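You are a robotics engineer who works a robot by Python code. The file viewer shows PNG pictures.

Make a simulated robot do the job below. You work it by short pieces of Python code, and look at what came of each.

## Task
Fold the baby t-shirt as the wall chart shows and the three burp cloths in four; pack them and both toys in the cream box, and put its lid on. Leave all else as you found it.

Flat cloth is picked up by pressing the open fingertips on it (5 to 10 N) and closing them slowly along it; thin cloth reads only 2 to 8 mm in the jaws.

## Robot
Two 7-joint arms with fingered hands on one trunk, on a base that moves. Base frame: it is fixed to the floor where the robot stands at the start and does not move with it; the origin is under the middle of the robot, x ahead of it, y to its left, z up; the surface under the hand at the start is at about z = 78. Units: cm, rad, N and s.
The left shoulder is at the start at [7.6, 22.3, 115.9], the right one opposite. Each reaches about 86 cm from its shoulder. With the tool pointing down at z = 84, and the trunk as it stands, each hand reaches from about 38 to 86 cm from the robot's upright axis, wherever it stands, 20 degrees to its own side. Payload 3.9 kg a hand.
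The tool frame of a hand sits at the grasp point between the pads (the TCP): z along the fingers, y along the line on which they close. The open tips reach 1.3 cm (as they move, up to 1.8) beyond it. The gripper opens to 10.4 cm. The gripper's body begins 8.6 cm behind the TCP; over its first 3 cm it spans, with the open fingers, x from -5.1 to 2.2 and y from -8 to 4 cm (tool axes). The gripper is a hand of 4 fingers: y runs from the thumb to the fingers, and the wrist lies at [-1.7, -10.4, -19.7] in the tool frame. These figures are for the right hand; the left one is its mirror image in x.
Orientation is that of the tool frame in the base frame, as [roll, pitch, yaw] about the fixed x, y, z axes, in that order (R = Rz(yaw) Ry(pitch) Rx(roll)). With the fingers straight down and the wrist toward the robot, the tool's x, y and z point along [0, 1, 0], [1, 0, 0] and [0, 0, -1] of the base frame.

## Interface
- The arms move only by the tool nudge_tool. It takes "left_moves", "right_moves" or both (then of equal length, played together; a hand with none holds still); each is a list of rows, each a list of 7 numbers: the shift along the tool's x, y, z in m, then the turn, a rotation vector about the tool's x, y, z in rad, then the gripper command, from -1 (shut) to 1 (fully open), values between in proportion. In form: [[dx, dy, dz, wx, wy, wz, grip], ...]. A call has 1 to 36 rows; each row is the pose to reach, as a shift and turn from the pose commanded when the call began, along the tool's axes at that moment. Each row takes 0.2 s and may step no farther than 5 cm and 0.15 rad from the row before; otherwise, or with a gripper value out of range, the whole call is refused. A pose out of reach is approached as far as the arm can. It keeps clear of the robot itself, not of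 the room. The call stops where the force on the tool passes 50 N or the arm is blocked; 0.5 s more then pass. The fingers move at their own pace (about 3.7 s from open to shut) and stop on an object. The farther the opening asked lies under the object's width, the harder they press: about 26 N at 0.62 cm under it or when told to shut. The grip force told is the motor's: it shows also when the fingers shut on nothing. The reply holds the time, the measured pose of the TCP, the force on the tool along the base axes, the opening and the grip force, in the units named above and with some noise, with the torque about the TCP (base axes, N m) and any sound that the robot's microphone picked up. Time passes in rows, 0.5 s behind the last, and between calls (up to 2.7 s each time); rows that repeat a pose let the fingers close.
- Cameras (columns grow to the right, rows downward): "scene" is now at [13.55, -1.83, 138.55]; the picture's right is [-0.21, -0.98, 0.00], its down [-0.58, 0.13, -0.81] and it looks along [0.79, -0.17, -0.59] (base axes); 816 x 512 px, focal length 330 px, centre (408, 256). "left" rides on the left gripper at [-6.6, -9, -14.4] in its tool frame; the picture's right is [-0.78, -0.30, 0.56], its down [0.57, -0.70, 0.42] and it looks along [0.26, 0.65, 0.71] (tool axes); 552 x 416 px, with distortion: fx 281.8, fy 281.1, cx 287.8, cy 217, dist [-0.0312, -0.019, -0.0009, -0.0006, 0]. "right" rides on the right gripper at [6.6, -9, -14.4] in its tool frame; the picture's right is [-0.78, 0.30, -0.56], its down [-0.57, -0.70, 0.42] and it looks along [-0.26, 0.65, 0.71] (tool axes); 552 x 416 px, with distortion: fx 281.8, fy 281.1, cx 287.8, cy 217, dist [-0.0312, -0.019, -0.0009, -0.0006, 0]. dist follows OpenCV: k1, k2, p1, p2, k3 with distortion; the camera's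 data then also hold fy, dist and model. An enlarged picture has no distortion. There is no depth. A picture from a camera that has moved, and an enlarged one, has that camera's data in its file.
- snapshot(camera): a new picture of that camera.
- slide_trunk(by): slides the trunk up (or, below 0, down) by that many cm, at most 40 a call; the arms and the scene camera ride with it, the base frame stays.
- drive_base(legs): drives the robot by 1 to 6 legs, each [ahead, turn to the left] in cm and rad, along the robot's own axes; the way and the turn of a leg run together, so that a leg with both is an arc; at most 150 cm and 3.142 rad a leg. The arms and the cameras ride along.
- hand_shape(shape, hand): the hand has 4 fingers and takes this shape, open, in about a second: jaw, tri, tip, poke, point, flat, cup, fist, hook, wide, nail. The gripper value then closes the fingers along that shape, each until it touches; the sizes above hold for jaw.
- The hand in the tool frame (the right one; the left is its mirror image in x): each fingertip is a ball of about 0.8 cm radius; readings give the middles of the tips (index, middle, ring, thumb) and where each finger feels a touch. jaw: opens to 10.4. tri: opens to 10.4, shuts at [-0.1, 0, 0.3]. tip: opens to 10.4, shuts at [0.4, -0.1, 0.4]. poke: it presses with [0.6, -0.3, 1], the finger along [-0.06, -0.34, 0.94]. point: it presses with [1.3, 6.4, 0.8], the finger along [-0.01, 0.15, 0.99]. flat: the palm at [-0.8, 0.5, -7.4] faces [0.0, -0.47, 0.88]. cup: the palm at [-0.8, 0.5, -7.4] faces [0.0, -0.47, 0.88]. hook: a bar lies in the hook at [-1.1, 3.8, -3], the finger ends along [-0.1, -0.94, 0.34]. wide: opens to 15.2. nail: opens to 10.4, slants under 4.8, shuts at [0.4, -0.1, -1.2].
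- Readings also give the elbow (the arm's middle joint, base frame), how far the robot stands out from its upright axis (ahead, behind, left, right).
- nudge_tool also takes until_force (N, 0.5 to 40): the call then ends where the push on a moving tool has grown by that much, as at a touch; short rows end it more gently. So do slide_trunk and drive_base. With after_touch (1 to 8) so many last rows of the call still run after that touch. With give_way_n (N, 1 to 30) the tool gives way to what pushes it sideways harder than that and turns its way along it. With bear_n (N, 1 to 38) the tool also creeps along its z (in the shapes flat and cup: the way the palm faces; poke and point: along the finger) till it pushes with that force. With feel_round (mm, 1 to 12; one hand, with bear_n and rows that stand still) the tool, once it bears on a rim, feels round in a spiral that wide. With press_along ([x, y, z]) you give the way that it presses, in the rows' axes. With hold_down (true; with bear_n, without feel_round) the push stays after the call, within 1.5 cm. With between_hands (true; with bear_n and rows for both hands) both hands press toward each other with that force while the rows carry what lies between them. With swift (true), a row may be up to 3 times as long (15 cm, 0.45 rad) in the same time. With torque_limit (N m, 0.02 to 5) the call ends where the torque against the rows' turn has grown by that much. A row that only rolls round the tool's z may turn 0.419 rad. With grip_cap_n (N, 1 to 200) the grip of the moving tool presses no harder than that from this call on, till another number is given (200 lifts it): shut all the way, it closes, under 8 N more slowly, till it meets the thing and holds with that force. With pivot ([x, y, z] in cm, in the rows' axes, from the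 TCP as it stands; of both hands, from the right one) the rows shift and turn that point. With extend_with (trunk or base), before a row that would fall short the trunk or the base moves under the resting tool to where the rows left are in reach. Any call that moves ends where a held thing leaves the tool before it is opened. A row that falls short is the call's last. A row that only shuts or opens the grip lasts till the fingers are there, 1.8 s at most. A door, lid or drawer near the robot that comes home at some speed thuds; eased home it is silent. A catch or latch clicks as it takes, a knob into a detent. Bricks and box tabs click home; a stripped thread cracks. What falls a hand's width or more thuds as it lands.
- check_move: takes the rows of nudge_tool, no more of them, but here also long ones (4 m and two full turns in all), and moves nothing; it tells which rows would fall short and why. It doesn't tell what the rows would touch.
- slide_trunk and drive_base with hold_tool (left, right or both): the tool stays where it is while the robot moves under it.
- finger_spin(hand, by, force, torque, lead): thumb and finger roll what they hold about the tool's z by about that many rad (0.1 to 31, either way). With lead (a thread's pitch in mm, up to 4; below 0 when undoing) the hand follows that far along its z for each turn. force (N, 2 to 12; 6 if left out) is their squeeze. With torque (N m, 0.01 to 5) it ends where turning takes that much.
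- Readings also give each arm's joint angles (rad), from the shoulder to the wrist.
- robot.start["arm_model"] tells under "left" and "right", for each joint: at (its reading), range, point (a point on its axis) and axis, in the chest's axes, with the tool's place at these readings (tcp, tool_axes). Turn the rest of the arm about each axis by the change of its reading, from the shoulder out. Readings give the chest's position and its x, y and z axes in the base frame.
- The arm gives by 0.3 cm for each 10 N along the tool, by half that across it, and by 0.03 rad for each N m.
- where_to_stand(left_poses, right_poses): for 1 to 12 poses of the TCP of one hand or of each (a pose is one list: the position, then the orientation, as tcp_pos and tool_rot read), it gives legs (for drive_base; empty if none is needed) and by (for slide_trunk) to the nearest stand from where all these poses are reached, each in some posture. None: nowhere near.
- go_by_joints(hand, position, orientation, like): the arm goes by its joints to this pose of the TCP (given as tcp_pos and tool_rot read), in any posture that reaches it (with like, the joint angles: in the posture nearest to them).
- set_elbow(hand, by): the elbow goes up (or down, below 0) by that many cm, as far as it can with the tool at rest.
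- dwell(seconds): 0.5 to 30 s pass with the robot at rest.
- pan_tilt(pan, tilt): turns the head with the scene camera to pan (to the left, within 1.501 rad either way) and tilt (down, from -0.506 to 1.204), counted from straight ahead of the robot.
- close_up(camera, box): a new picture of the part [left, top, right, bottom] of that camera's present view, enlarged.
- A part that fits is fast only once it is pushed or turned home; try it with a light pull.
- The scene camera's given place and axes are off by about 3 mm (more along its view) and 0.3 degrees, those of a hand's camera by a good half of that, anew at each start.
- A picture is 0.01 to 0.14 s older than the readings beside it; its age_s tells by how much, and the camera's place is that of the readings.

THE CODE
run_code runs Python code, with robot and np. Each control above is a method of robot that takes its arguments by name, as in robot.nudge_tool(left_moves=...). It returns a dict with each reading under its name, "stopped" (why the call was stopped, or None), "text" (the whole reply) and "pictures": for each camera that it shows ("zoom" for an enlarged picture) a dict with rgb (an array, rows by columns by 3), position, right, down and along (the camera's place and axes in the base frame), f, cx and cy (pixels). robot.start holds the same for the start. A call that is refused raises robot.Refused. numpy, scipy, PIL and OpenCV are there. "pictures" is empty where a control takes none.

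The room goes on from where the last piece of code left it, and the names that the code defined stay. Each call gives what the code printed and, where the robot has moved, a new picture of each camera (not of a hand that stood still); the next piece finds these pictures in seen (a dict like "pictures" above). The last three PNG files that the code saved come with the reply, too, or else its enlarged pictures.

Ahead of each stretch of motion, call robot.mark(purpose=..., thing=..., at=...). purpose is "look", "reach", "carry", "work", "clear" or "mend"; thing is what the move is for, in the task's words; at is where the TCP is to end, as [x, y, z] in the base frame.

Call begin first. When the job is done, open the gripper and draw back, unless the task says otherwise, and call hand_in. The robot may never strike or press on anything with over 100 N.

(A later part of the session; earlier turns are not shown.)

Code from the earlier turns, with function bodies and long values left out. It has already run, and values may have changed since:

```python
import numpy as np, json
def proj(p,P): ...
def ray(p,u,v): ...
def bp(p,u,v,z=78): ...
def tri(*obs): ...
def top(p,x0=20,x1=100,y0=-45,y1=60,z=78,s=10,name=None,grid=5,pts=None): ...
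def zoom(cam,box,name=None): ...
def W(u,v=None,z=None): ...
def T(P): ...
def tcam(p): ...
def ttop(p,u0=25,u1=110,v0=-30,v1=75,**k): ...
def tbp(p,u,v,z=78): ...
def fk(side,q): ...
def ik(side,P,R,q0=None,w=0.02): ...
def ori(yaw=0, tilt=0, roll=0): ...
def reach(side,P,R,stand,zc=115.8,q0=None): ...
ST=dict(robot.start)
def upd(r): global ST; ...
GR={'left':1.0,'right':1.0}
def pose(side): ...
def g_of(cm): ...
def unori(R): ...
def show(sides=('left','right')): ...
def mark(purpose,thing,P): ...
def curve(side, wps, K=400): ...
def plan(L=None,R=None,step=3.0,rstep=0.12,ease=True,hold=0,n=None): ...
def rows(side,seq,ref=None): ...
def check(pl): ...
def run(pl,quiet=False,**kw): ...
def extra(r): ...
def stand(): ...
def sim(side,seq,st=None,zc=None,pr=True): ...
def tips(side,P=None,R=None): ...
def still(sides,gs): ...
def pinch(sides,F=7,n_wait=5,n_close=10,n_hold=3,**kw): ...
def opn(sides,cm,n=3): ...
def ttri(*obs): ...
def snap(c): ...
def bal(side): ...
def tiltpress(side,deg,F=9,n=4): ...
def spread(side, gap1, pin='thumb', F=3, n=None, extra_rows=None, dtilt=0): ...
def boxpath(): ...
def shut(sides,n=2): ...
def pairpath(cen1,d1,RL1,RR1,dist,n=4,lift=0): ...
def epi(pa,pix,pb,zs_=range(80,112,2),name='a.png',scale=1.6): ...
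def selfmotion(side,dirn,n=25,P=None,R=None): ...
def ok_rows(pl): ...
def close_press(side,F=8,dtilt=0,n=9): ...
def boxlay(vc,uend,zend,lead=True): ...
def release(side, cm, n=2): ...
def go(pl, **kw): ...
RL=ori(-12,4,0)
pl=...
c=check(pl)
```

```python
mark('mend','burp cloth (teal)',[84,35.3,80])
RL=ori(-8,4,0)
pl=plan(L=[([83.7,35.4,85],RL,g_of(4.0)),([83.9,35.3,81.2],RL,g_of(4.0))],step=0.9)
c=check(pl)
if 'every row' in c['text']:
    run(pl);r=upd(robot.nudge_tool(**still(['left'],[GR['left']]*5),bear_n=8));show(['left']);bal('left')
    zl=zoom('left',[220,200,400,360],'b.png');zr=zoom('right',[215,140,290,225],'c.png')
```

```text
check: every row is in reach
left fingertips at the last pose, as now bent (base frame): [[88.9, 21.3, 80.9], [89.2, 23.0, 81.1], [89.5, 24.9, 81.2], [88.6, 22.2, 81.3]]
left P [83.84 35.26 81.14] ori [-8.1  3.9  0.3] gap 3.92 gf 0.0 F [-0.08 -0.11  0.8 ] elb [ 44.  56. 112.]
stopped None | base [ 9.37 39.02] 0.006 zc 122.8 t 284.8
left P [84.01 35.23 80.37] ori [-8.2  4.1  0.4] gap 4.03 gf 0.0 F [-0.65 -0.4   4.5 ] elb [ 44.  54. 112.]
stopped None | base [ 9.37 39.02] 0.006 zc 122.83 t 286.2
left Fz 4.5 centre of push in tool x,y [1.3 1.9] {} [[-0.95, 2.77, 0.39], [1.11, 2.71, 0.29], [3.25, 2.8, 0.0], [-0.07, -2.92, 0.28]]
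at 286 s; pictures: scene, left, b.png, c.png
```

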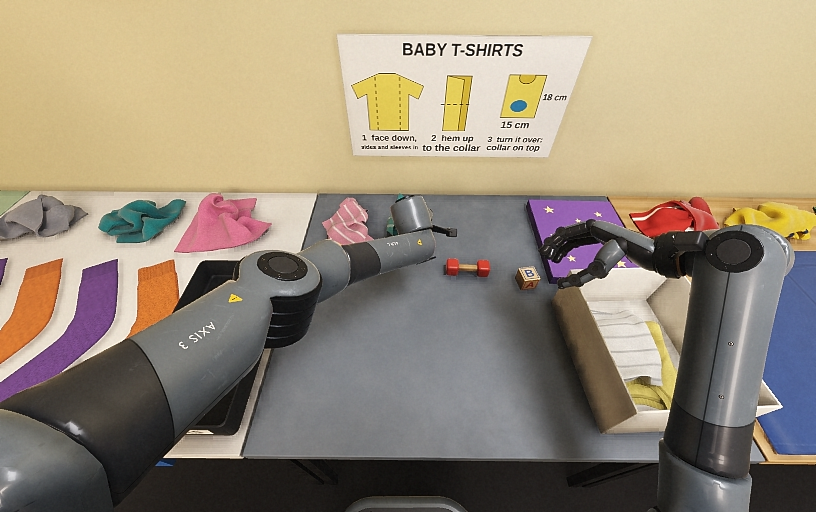

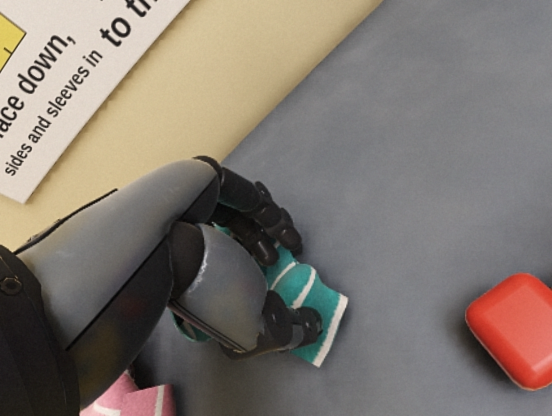

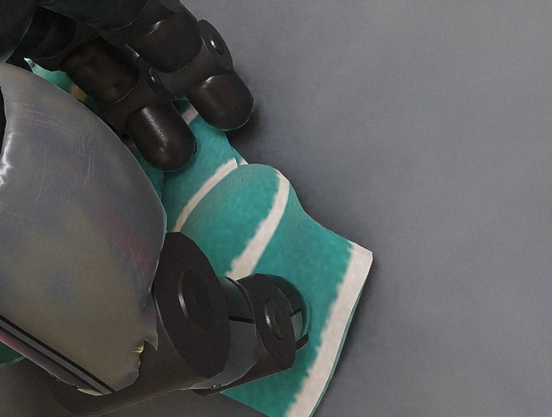

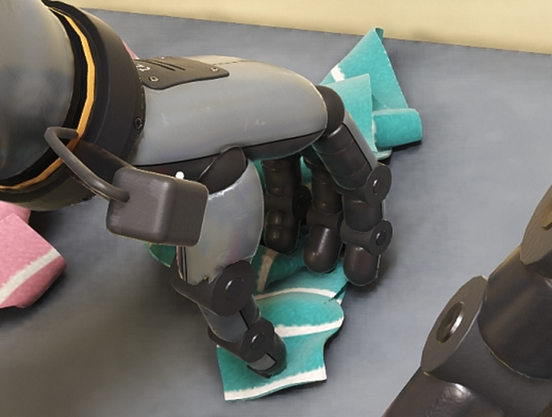

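```python
close_press('left',8,2.0,n=8)
zoom('left',[220,200,380,340],'a.png')
if ST['left_gripper_force']>20 and ST['left_finger_gap']>0.3:
    mark('carry','burp cloth (teal)',[62,46,117])
    pl=plan(L=[([83.5,36,86],ori(-8,8,0),None),([82,39,102],ori(-10,20,0),None),([76,43,116],ori(-15,28,-5),None),([66,46,118],ori(-20,25,-10),None)],step=3)
    c=check(pl)
    if 'every row' in c['text']:
        run(pl);print(ST['left_joint angles']);zs=zoom('scene',[260,130,500,360],'b.png');zr=zoom('right',[0,0,300,350],'c.png')
```

```text
left P [84.19 35.22 80.26] ori [-8.2  6.4  0.1] gap 0.7 gf 25.7 F [ 1.52 -0.68  9.5 ] elb [ 44.  55. 112.]
stopped None | base [ 9.37 39.02] 0.006 zc 122.82 t 289.5
left Fz 9.5 centre of push in tool x,y [0.5 0.3] {} [[-0.76, 1.15, 0.32], [1.09, 1.06, 0.33], [2.93, 0.82, -0.04], [0.09, -0.18, -0.13]]
check: every row is in reach
left fingertips at the last pose, as now bent (base frame): [[72.7, 34.2, 117.9], [73.8, 35.8, 117.7], [74.4, 37.6, 117.5], [72.0, 35.5, 117.7]]
left P [ 65.99  45.98 117.61] ori [-20.   24.7  -9.8] gap 0.39 gf 26.5 F [ 0.11 -0.08  0.2 ] elb [ 32.  86. 130.]
stopped None | base [ 9.37 39.02] 0.006 zc 122.77 t 293.9
[1.361, 1.478, -1.271, 2.36, 0.717, -0.712, 1.381]
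at 295 s; pictures: scene, left, a.png, b.png, c.png
```

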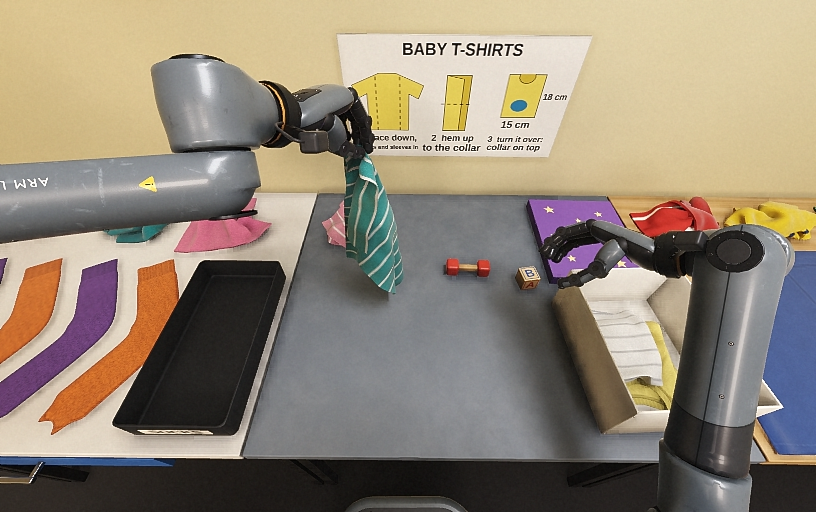

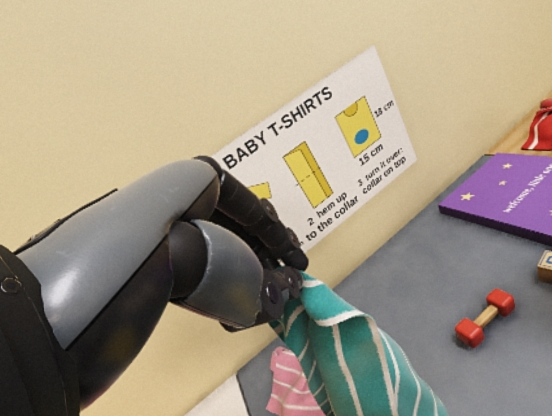

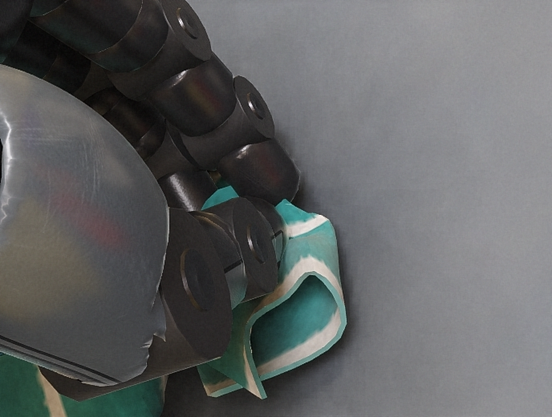

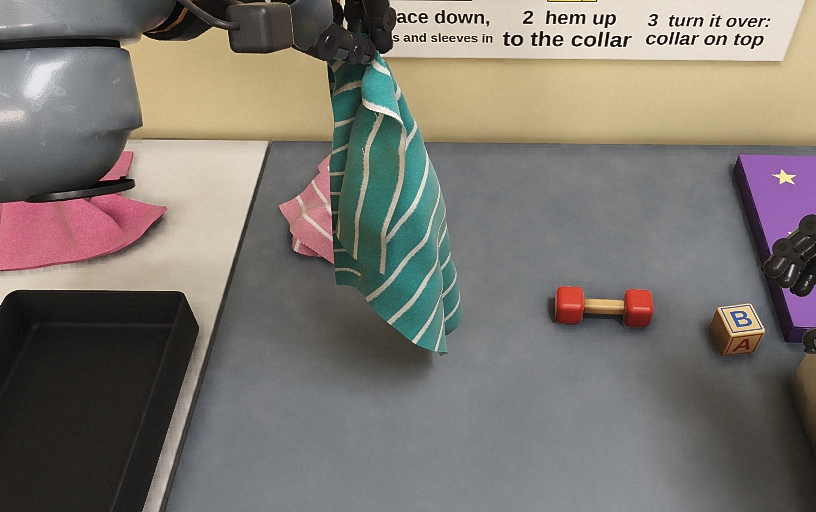

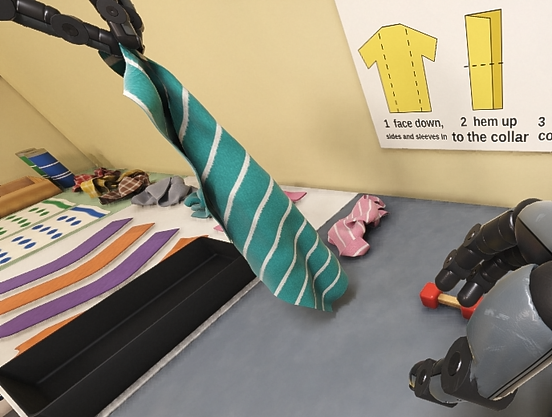

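```python
zs=zoom('scene',[335,230,425,305],'a.png');zr=zoom('right',[120,180,230,285],'b.png')
```

```text
at 298 s; pictures: a.png, b.png
```

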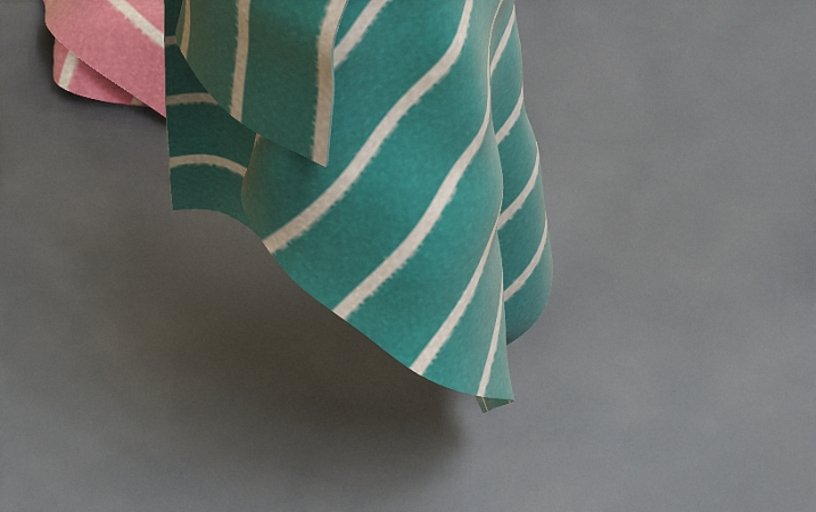

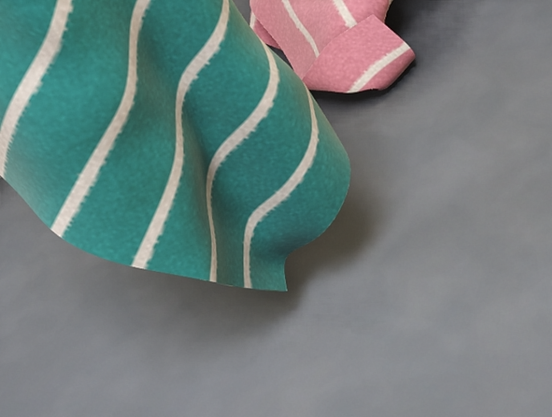

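```python
zs=zoom('scene',[320,150,440,305],'a.png');zr=zoom('right',[30,20,240,285],'b.png')
```

```text
at 298 s; pictures: a.png, b.png
```

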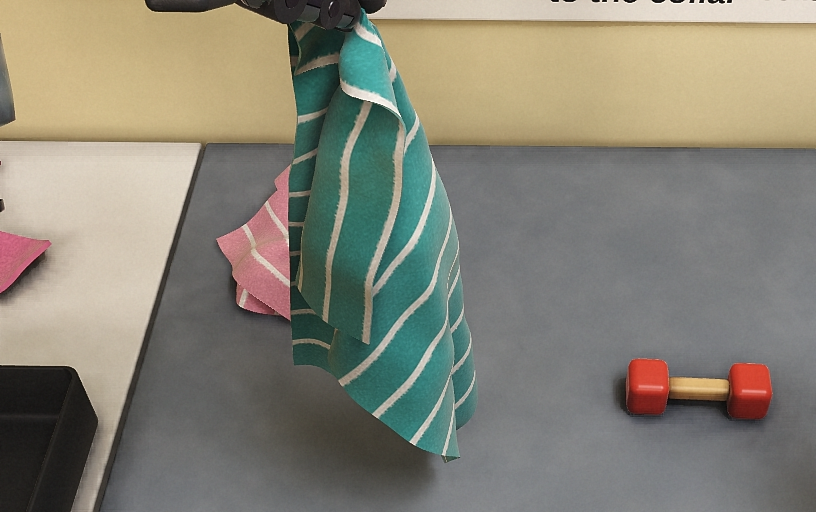

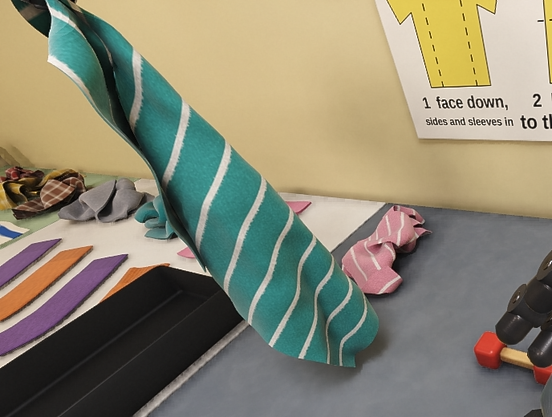

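```python
print('B',ttri((zs,370,344),(zr,208,274)))
print('D',ttri((zs,446,462),(zr,355,367)),ttri((zs,459,458),(zr,355,367)))
print('s1',ttri((zs,443,453),(zr,341,365)),ttri((zs,450,462),(zr,341,365)),'s2',ttri((zs,443,453),(zr,328,363)),'s3',ttri((zs,413,443),(zr,301,358)),'s4',ttri((zs,375,416),(zr,271,344)))
epi(zs,[(446,462),(459,458),(443,453),(413,443),(474,415)],zr,zs_=range(78,96,2),scale=2)
```

```text
B (array([62.82, 46.5 , 97.89]), array([0.14, 0.14]))
D (array([67.26, 43.03, 80.23]), array([0.18, 0.18])) (array([66.79, 42.06, 81.27]), array([0.25, 0.25]))
s1 (array([66.2 , 43.08, 82.35]), array([0.44, 0.44])) (array([65.74, 42.63, 82.52]), array([0.1, 0.1])) s2 (array([65.03, 42.98, 84.08]), array([0.37, 0.37])) s3 (array([64.05, 44.77, 86.04]), array([0.67, 0.67])) s4 (array([63.73, 46.94, 88.67]), array([1.05, 1.05]))
at 298 s; pictures: a.png
```

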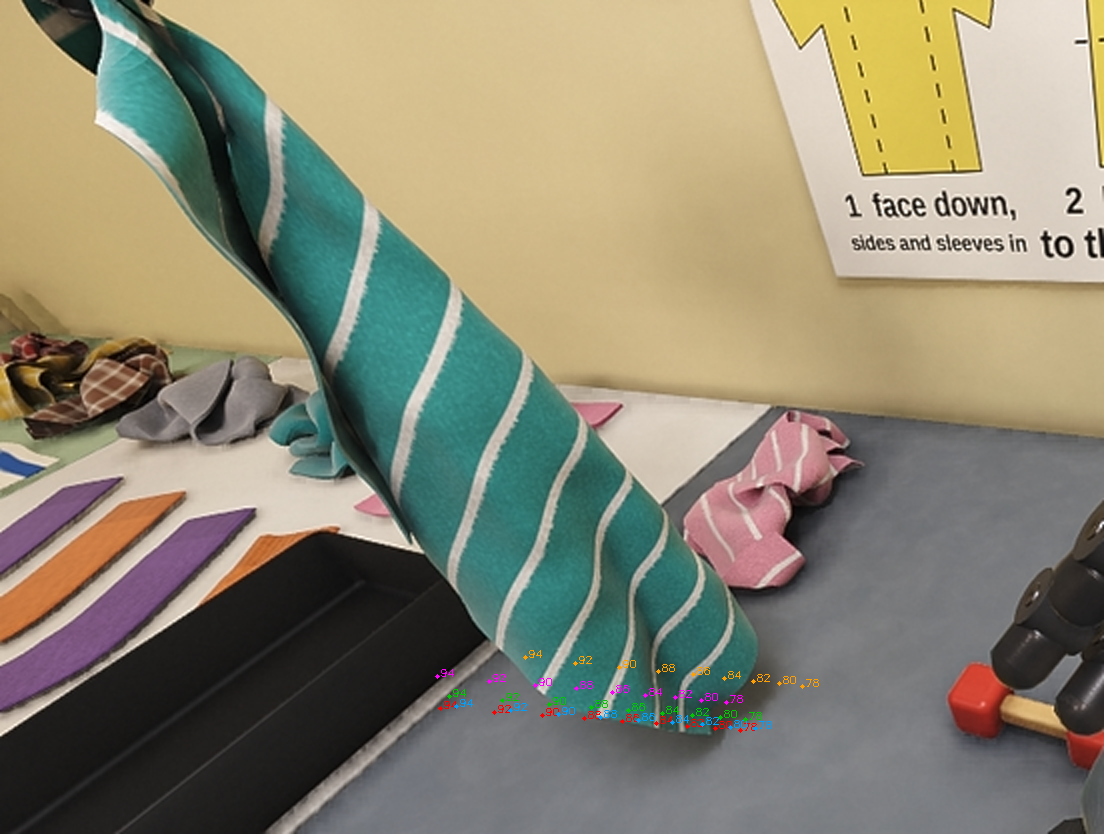

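```python
mark('reach','burp cloth (teal)',[62,32,91])
upd(robot.slide_trunk(by=8));show()
RR=ori(-50,0,90)
for yl in (20,10,0):
    pl=plan(L=[([66,41,126],ori(yl,25,-10),None)],R=[([61,30.5,91.5],RR,g_of(5))],step=2.2,rstep=0.1)
    t=ok_rows(pl);print(yl,t[:200])
    if 'every row' in t: break
if 'every row' in t:
    run(pl);print(ST['left_joint angles'],ST['right_joint angles'])
```

```text
left P [ 66.07  45.93 125.54] ori [-20.   24.6  -9.8] gap 0.39 gf 26.0 F [ 0.11 -0.08  0.1 ] elb [ 32.  86. 138.]
right P [ 56.97  13.97 108.94] ori [ 5.2 -0.1 45.1] gap 4.93 gf 0.0 F [0.4  0.06 0.3 ] elb [ 20.   8. 103.]
stopped None | base [ 9.37 39.03] 0.006 zc 130.81 t 299.8
20 every row is in reach
left P [ 65.97  41.06 126.13] ori [ 20.1  24.9 -10.2] gap 0.39 gf 25.8 F [0.08 0.11 0.  ] elb [ 44.  75. 137.]
right P [60.94 30.5  91.56] ori [-50.   -0.1  90. ] gap 4.93 gf 0.0 F [-1.04 -1.78  0.9 ] elb [  8.  16. 103.]
stopped None | base [ 9.37 39.03] 0.006 zc 130.79 t 303.5
[1.552, 0.925, -1.335, 2.239, 0.621, -1.73, 1.967] [-0.372, 0.089, -0.469, 1.806, 1.138, 0.344, 0.387]
at 304 s; pictures: scene, right, left
```

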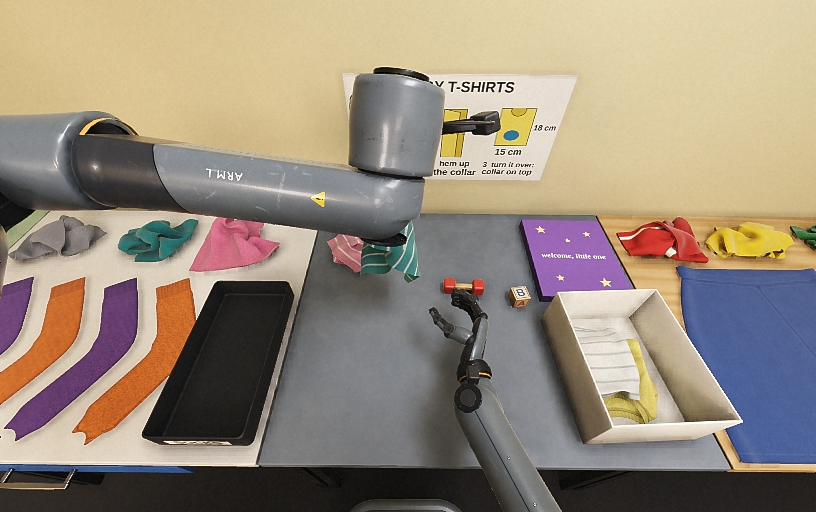

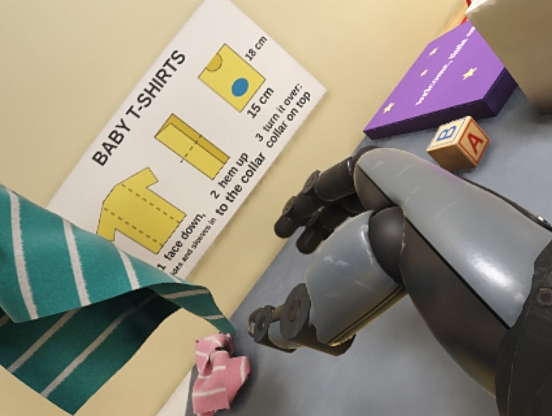

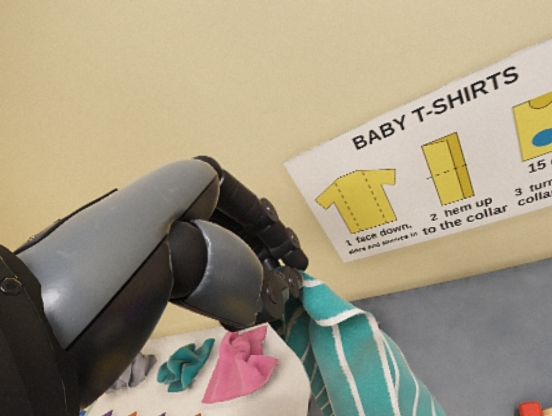

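```python
show(['left','right'])
ps=snap('scene'); pr=snap('right'); pl_=snap('left')
from PIL import Image
Image.fromarray(ps['rgb']).save('/tmp/s.png'); Image.fromarray(pr['rgb']).save('/tmp/r.png'); Image.fromarray(pl_['rgb']).save('/tmp/l.png')
```

```text
left P [ 65.97  41.06 126.13] ori [ 20.1  24.9 -10.2] gap 0.39 gf 25.8 F [0.08 0.11 0.  ] elb [ 44.  75. 137.]
right P [60.94 30.5  91.56] ori [-50.   -0.1  90. ] gap 4.93 gf 0.0 F [-1.04 -1.78  0.9 ] elb [  8.  16. 103.]
stopped None | base [ 9.37 39.03] 0.006 zc 130.79 t 303.5
at 305 s; pictures: s.png, r.png, l.png
```

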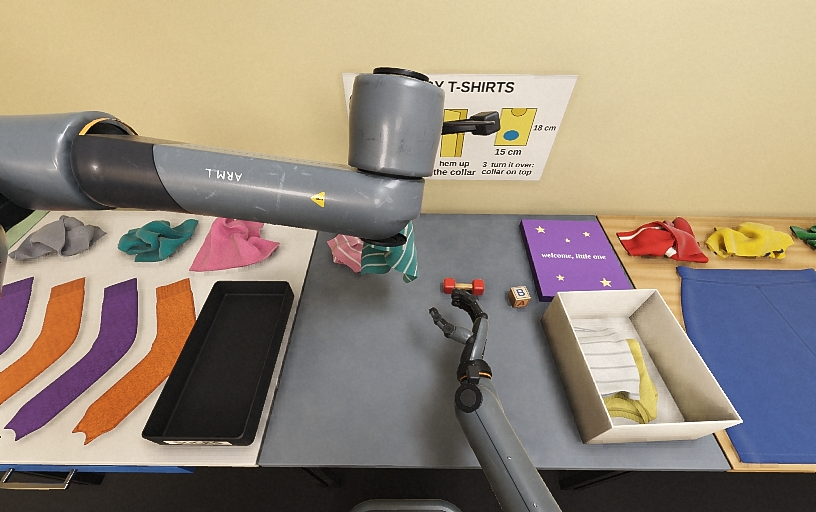

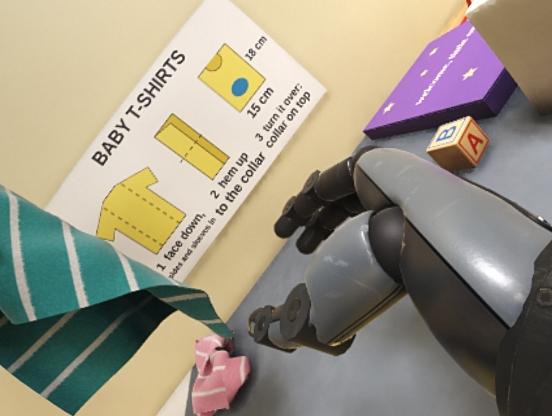

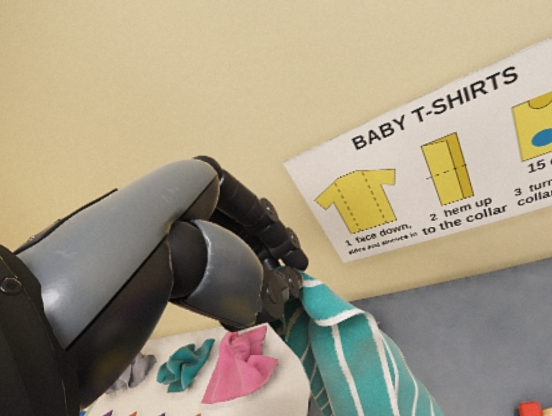

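```python
zs=zoom('scene',[340,215,460,305],'zs.png')
zr=zoom('right',[0,170,300,416],'zr.png')
```

```text
at 305 s; pictures: zs.png, zr.png
```

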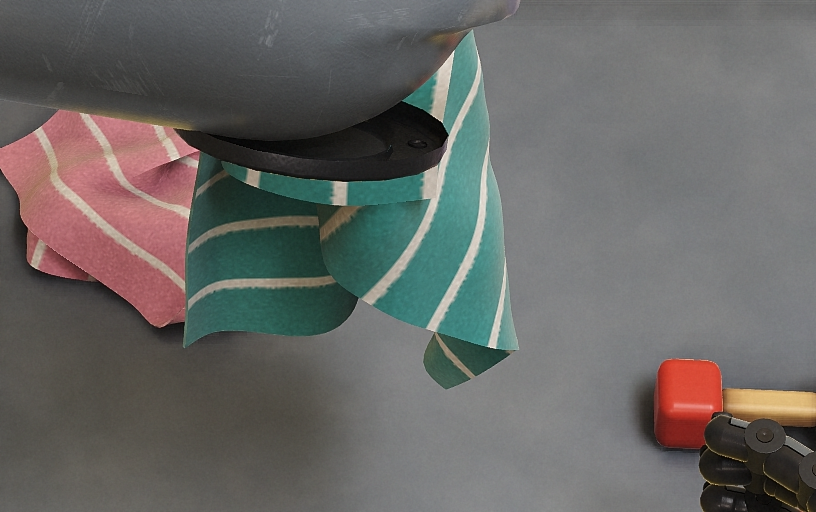

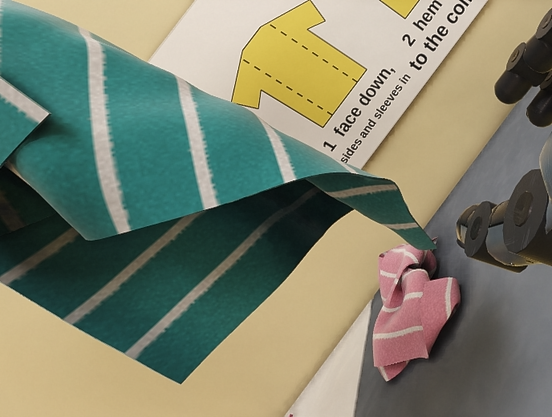

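```python
print('D',ttri((zs,446,389),(zr,437,249)))
print('C',ttri((zs,184,348),(zr,180,383)))
print('B',ttri((zs,429,201),(zr,49,113)))
print('s1',ttri((zs,474,377),(zr,419,226)))
print('s1b',ttri((zs,436,334),(zr,385,226)))
print('e',ttri((zs,428,329),(zr,212,208)))
print('e',ttri((zs,491,347),(zr,290,182)))
print('e',ttri((zs,368,301),(zr,124,232)))
print(tcam(zr)['position'],tcam(zs)['position'])
zs2=zoom('scene',[395,255,427,280],'zs2.png')
zr2=zoom('right',[160,265,250,333],'zr2.png')
```

```text
D (array([69.28, 39.41, 88.55]), array([0.13, 0.13]))
C (array([64.99, 49.06, 96.88]), array([0.14, 0.14]))
B (array([ 63.28,  39.65, 106.97]), array([0.36, 0.36]))
s1 (array([68.23, 38.26, 90.77]), array([0.12, 0.12]))
s1b (array([69.33, 39.78, 92.21]), array([0.15, 0.15]))
e (array([ 63.24,  39.91, 100.25]), array([0.19, 0.19]))
e (array([63.93, 37.68, 98.32]), array([0.18, 0.18]))
e (array([ 62.78,  41.98, 102.32]), array([0.14, 0.14]))
[44.20611094 28.1581419  98.28      ] [ 22.25232617  39.05969381 151.8       ]
at 305 s; pictures: zs2.png, zr2.png
```

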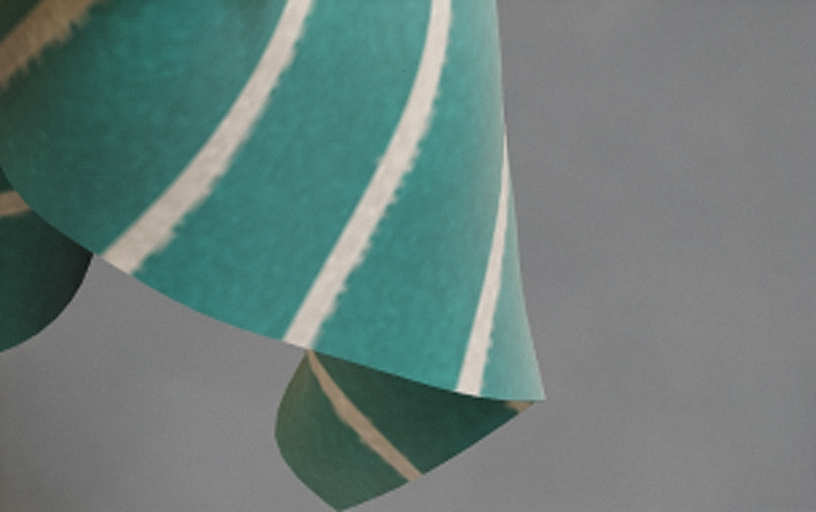

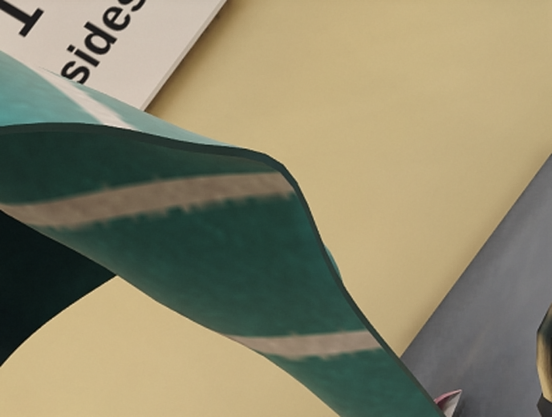

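```python
print('s2',ttri((zs2,520,405),(zr2,290,183)), 's1',ttri((zs2,420,477),(zr2,380,340)))
for roll in (100,110,118):
    RR=ori(-40,0,roll);G=np.array([68.4,39.1,96.2])
    print(roll,RR[:,2].round(2),RR[:,0].round(2))
    sim('right',[(G-4*RR[:,2],RR),(G,RR)])
PL,RL=pose('left')
sim('left',[(PL+[0,0,5],RL)])
RR=ori(-40,0,110)
pl=plan(L=[(PL+[0,0,5],RL,None)],R=[(G-4.5*RR[:,2],RR,None)],step=1.6,rstep=0.08)
print(ok_rows(pl),len(pl['left']))
```

```text
s2 (array([67.53, 36.76, 93.43]), array([0.22, 0.22])) s1 (array([68.16, 38.21, 90.86]), array([0.14, 0.14]))
100 [0.63 0.75 0.17] [-0.11 -0.13  0.98]
right [66. 36. 96.] err 0.0 elb [ 16.  13. 102.] wr [46. 28. 90.] ext 51.2 q [-0.1  0.2 -0.6  1.7  1.1  0.4  0.7]
right [68. 39. 96.] err 0.0 elb [ 18.  16. 102.] wr [48. 31. 91.] ext 52.8 q [-0.   0.1 -0.6  1.6  1.1  0.4  0.6]
110 [0.6  0.72 0.34] [-0.22 -0.26  0.94]
right [66. 36. 95.] err 0.0 elb [ 20.  13. 102.] wr [46. 29. 87.] ext 54.9 q [ 0.   0.2 -0.7  1.4  1.   0.7  1. ]
right [68. 39. 96.] err 0.0 elb [ 22.  15. 102.] wr [49. 32. 88.] ext 55.8 q [ 0.1  0.1 -0.7  1.4  1.   0.7  0.9]
118 [0.57 0.68 0.47] [-0.3  -0.36  0.88]
right [66. 36. 94.] err 0.0 elb [ 23.  14. 102.] wr [47. 30. 84.] ext 57.9 q [ 0.1  0.2 -0.8  1.2  0.9  1.   1.2]
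right [68. 39. 96.] err 0.0 elb [ 24.  16. 103.] wr [50. 33. 85.] ext 58.3 q [ 0.2  0.1 -0.8  1.2  0.9  0.9  1.1]
left [ 66.  41. 131.] err 0.0 elb [ 43.  74. 139.] wr [ 48.  40. 144.] ext 37.8 q [ 1.6  0.9 -1.2  2.2  0.7 -1.7  1.9]
every row is in reach 7
at 305 s; pictures: scene
```

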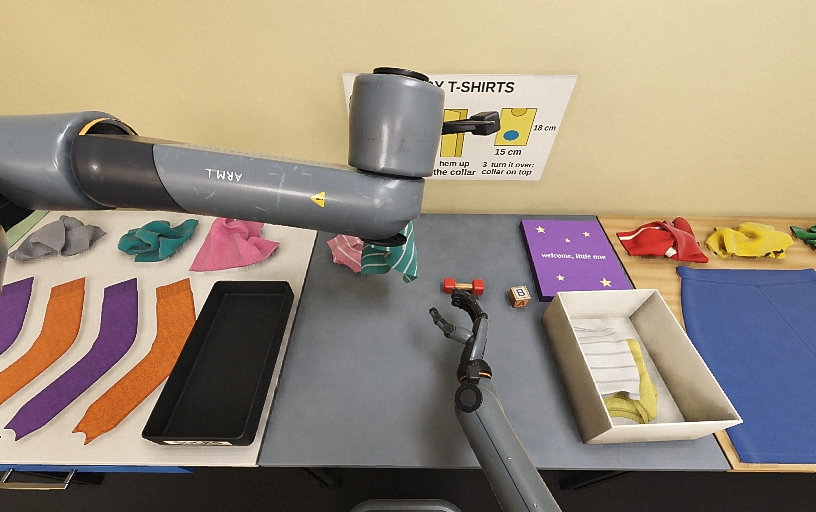

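```python
mark('reach','teal burp cloth',G)
pl=plan(L=[(PL+[0,0,5],RL,None)],R=[(G-4.0*RR[:,2],RR,g_of(4.6))],step=1.3,rstep=0.07)
run(pl)
ps=snap('scene');pr=snap('right')
print(proj(tcam(ps),G),proj(tcam(pr),G))
zs=zoom('scene',[380,230,470,310],'zs.png')
zr=zoom('right',[130,200,370,400],'zr.png')
```

```text
left P [ 65.97  40.97 131.08] ori [ 20.   24.8 -10.3] gap 0.39 gf 26.1 F [0.1  0.02 0.  ] elb [ 43.  74. 139.]
right P [66.06 36.26 94.84] ori [-4.000e+01  1.000e-01  1.098e+02] gap 4.7 gf 0.1 F [-1.32 -1.92  0.4 ] elb [ 20.  12. 102.]
stopped None | base [ 9.37 39.03] 0.006 zc 130.78 t 307.2
[408.48875178 265.31364546] [255.70143278 288.03577523]
at 307 s; pictures: scene, right, left, zs.png, zr.png
```

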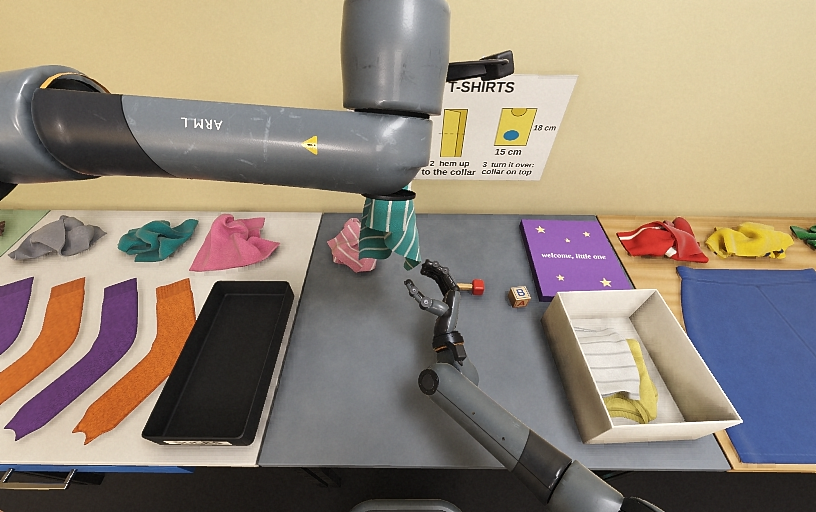

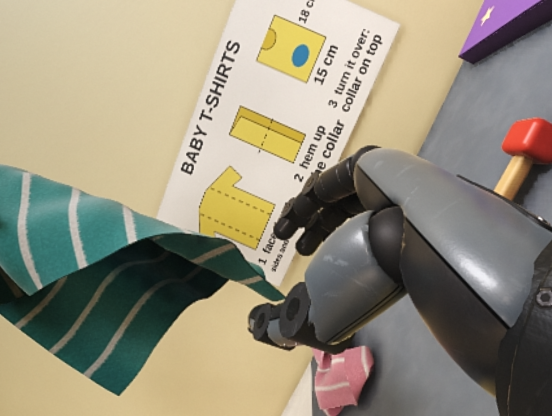

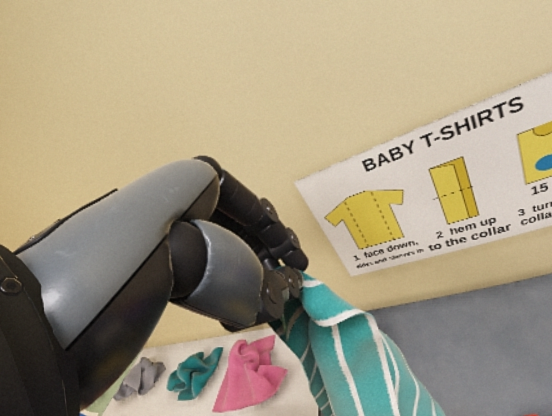

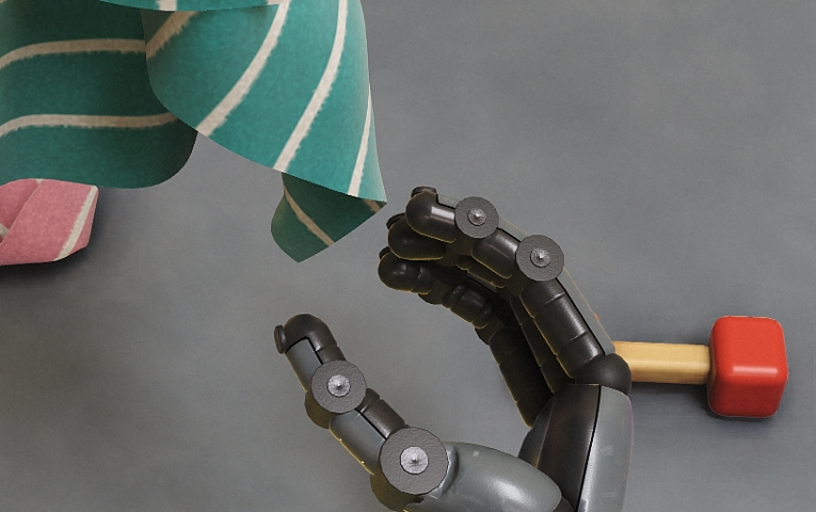

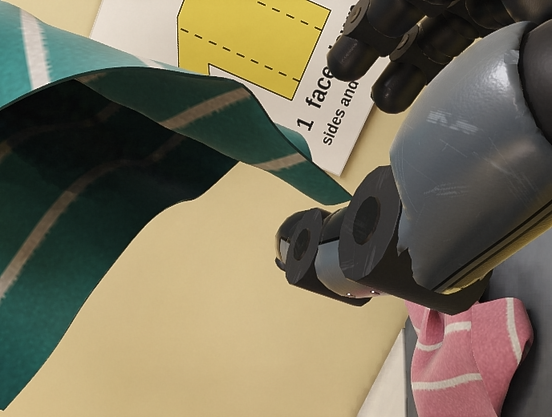

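```python
tp=tips('right');print(tp.round(1))
print([proj(tcam(zs),t).round(0) for t in tp]); print([proj(tcam(zr),t).round(0) for t in tp])
# offset of scene vs hand
obs=[(427,212),(408,238),(398,272),(305,333)]
offs=np.array([tbp(zs,x,y,t[2])-t for (x,y),t in zip(obs,tp)]);print(offs.round(2))
off=offs.mean(0)
zs_c=dict(zs);zs_c['position']=np.array(zs['position'])-W(off)
PR,RRc=pose('right')
for n,a,b in [('s1',(333,244),(303,156)),('s2',(378,205),(249,92)),('D',(298,262),(356,201))]:
    X,e=ttri((zs_c,*a),(zr,*b));print(n,X.round(2),e.round(2),'tool',(RRc.T@(X-PR)).round(2))
```

```text
[[68.5 34.3 96. ]
 [68.9 34.8 94. ]
 [69.2 35.2 91.9]
 [63.7 38.5 94.9]]
[array([441., 229.]), array([424., 255.]), array([412., 285.]), array([320., 358.])]
[array([348.,  63.]), array([394.,  94.]), array([442., 123.]), array([312., 244.])]
[[ 0.79  0.45  0.  ]
 [ 0.77  0.52 -0.  ]
 [ 0.59  0.47  0.  ]
 [ 1.04  0.5   0.  ]]
s1 [66.9  37.55 96.12] [0.03 0.03] tool [ 0.69 -0.18  1.87]
s2 [66.56 36.11 98.55] [0.01 0.01] tool [3.42 0.49 1.45]
D [68.   38.76 93.74] [0.01 0.01] tool [-2.11 -0.12  2.6 ]
at 307 s; pictures: none, as the robot has not moved
```

```python
G=PR+RRc@np.array([0,-0.1,3.2])
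mark('reach','teal burp cloth',G)
pl=plan(R=[(G,RRc,g_of(3.2))],step=1.0,ease=False,n=3)
pl['right']+=[(G,RRc,-1.0)]*7
run(pl)
shut(['right'],1) if ST['right_grip_force']<20 else None
zs=zoom('scene',[380,230,470,310],'zs.png')
zr=zoom('right',[130,200,370,400],'zr.png')
```

```text
right P [67.89 38.6  95.89] ori [-4.000e+01  1.000e-01  1.098e+02] gap 0.0 gf 25.7 F [-1.01 -1.98  0.6 ] elb [ 22.  14. 102.]
stopped None | base [ 9.37 39.02] 0.006 zc 130.78 t 311.4
Traceback (most recent call last):
  File "code110", line 6, in <module>
    shut(['right'],1) if ST['right_grip_force']<20 else None
                         ~~^^^^^^^^^^^^^^^^^^^^
KeyError: 'right_grip_force'
at 312 s; pictures: scene, right
```

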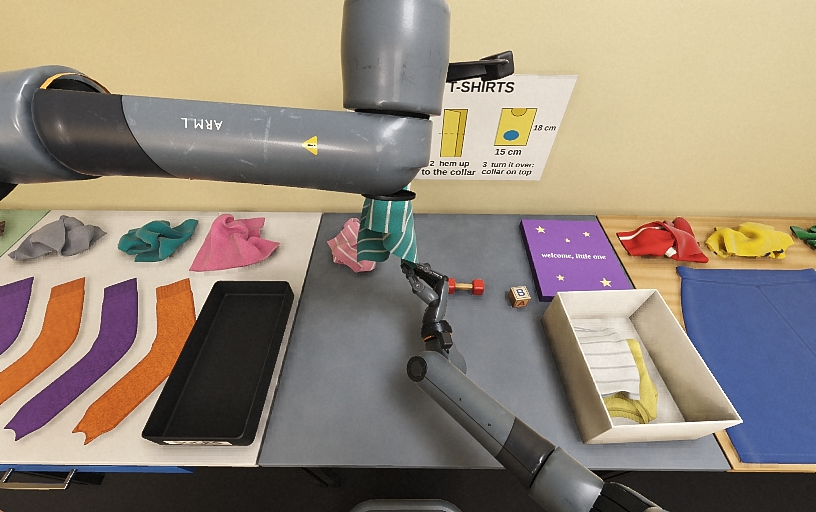

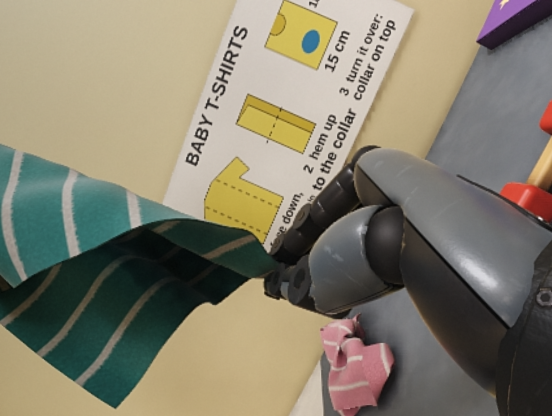

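```python
Lw=[([65,52,123],ori(10,15,-25),None),([63,60,109],ori(0,5,-50),None)]
Rw=[([66,34,108],ori(-15,10,62),None),([62,36,123],ori(20,25,10),None)]
sim('left',[(p,r) for p,r,g in Lw]+[([61,54,95],ori(0,0,-65))]);sim('right',[(p,r) for p,r,g in Rw])
pl=plan(L=Lw,R=Rw,step=2.6,rstep=0.12);print(len(pl['left']),ok_rows(pl))
print([round(np.linalg.norm(a[0]-b[0]),0) for a,b in zip(pl['left'],pl['right'])])
print([k for k in ST if 'right' in k])
```

```text
left [ 65  52 123] err 0.0 elb [ 28.  88. 138.] wr [ 49.  59. 137.] ext 31.2 q [ 1.3  1.6 -1.3  2.4  0.7 -0.9  1.9]
left [ 63  60 109] err 0.0 elb [ 23.  90. 135.] wr [ 52.  76. 119.] ext 39.0 q [ 0.8  1.7 -1.3  2.2  0.8  0.1  1.6]
left [61 54 95] err 0.0 elb [ 26.  88. 122.] wr [ 51.  73. 102.] ext 45.8 q [ 0.5  1.3 -1.2  1.9  0.9  0.3  1.4]
right [ 66  34 108] err 0.0 elb [ 19.   7. 104.] wr [ 50.  19. 114.] ext 37.7 q [-0.   0.4 -0.4  2.1  0.3 -0.6  1.2]
right [ 62  36 123] err 0.0 elb [ 35.   1. 114.] wr [ 47.  25. 136.] ext 31.2 q [ 0.6  0.7 -0.5  2.4  0.5 -1.4  0.9]
18 every row is in reach
[np.float64(35.0), np.float64(33.0), np.float64(32.0), np.float64(30.0), np.float64(28.0), np.float64(27.0), np.float64(26.0), np.float64(24.0), np.float64(23.0), np.float64(22.0), np.float64(22.0), np.float64(22.0), np.float64(22.0), np.float64(23.0), np.float64(24.0), np.float64(26.0), np.float64(27.0), np.float64(28.0)]
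['right_tcp_pos', 'right_tool_rot', 'right_wrist_force', 'right_mean force', 'right_moment', 'right_finger_gap', 'right_gripper_force', 'right_shape', 'right_fingertips', 'right_joint angles', 'right_elbow', "right joints allow a turn about the tool's z of"]
at 312 s; pictures: scene
```

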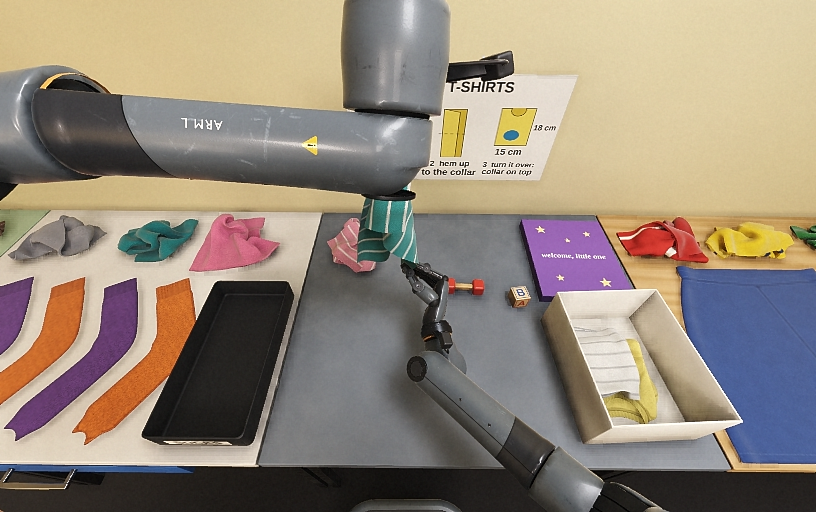

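```python
Lw=[([65,54,123],ori(10,15,-25),None),([63,60,110],ori(0,5,-50),None),([62,54,99],ori(0,0,-62),None)]
Rw=[([66.5,34,104],ori(-22,6,75),None),([64,33,116],ori(5,18,35),None),([62,36,123],ori(20,25,8),None)]
pl=plan(L=Lw,R=Rw,step=2.6,rstep=0.12);print(len(pl['left']),ok_rows(pl))
print([int(np.linalg.norm(a[0]-b[0])) for a,b in zip(pl['left'],pl['right'])])
mark('work','teal burp cloth',[62,36,123])
r=run(pl)
```

```text
20 every row is in reach
[34, 33, 31, 30, 29, 28, 27, 26, 26, 25, 25, 26, 26, 27, 28, 28, 28, 29, 29, 30]
left P [61.94 54.04 99.06] ori [  0.3   0.1 -62. ] gap 0.36 gf 26.0 F [ 0.11 -0.08  0.4 ] elb [ 24.  88. 121.]
right P [ 61.83  35.93 123.02] ori [20.1 25.3  8.4] gap 0.0 gf 25.3 F [-0.1  -0.02  0.  ] elb [ 34.   6. 110.]
stopped None | base [ 9.37 39.03] 0.006 zc 130.87 t 316.3
at 316 s; pictures: scene, right, left
```

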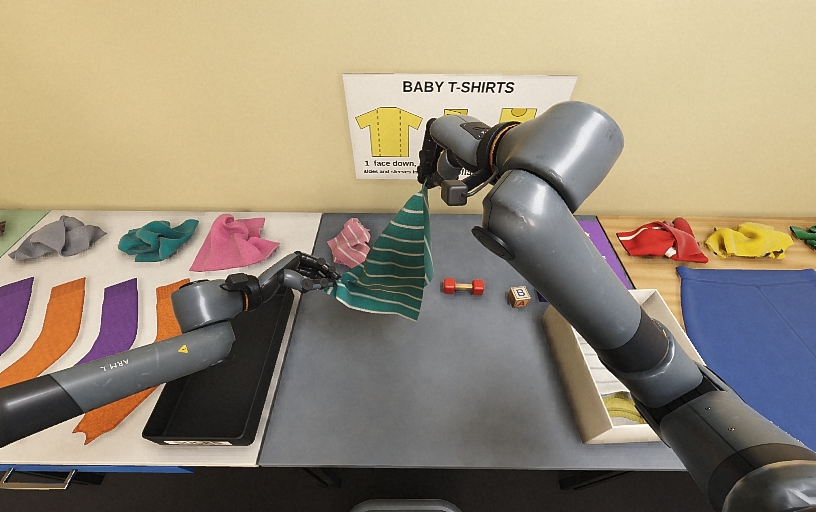

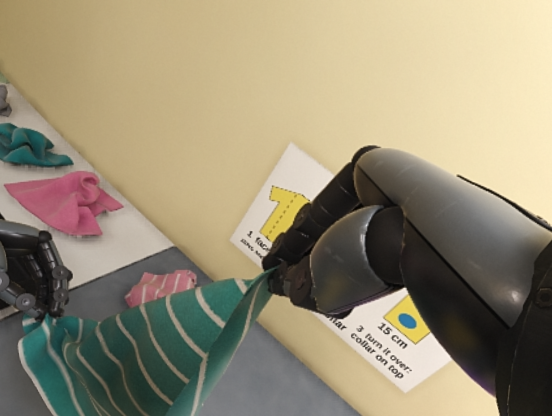

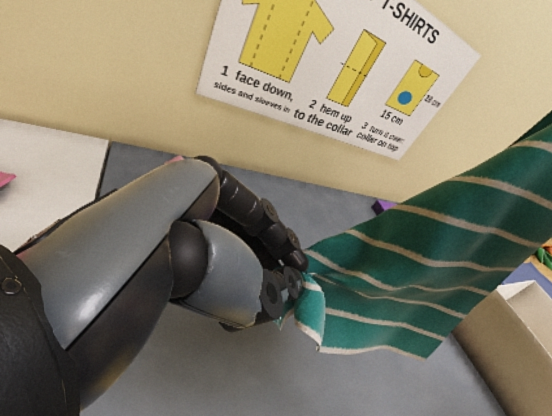

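```python
mark('clear','teal burp cloth',[62,54,99])
release('left',5.0)
print(ST['left_finger_gap'])
r=upd(robot.dwell(seconds=2.0));show(['left','right'])
zs=zoom('scene',[330,170,500,350],'zs.png')
zl=zoom('left',[250,100,552,416],'zl.png')
```

```text
4.9
left P [61.96 54.05 99.07] ori [  0.3   0.1 -61.9] gap 4.9 gf 0.0 F [ 0.11 -0.08  0.4 ] elb [ 24.  88. 122.]
right P [ 61.88  35.92 123.  ] ori [20.  25.2  8.4] gap 0.0 gf 25.9 F [ 0.02 -0.1   0.  ] elb [ 34.   6. 110.]
stopped None | base [ 9.37 39.02] 0.006 zc 130.87 t 320.3
at 321 s; pictures: scene, left, zs.png, zl.png
```

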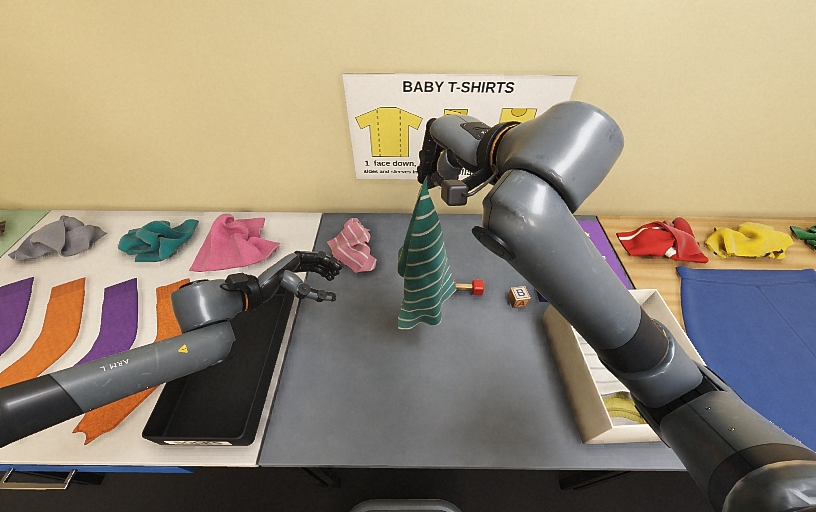

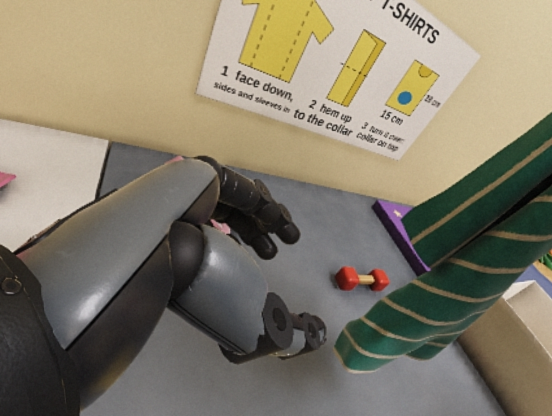

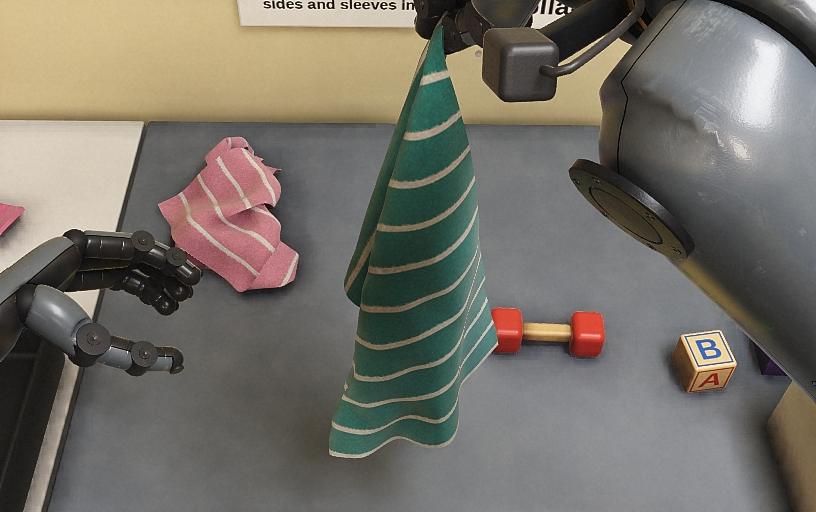

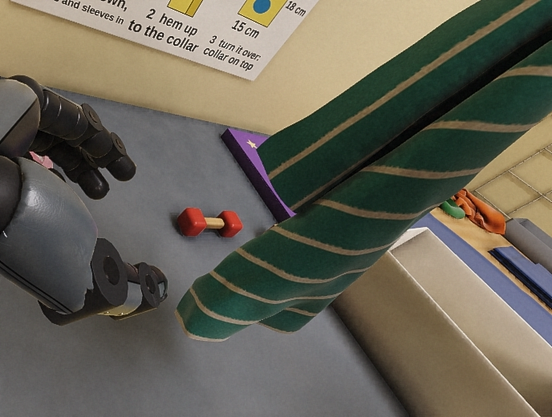

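```python
zs=zoom('scene',[350,230,490,350],'zs.png')
zl=zoom('left',[290,170,552,416],'zl.png')
zr=zoom('right',[0,180,320,416],'zr.png')
```

```text
at 326 s; pictures: zs.png, zl.png, zr.png
```

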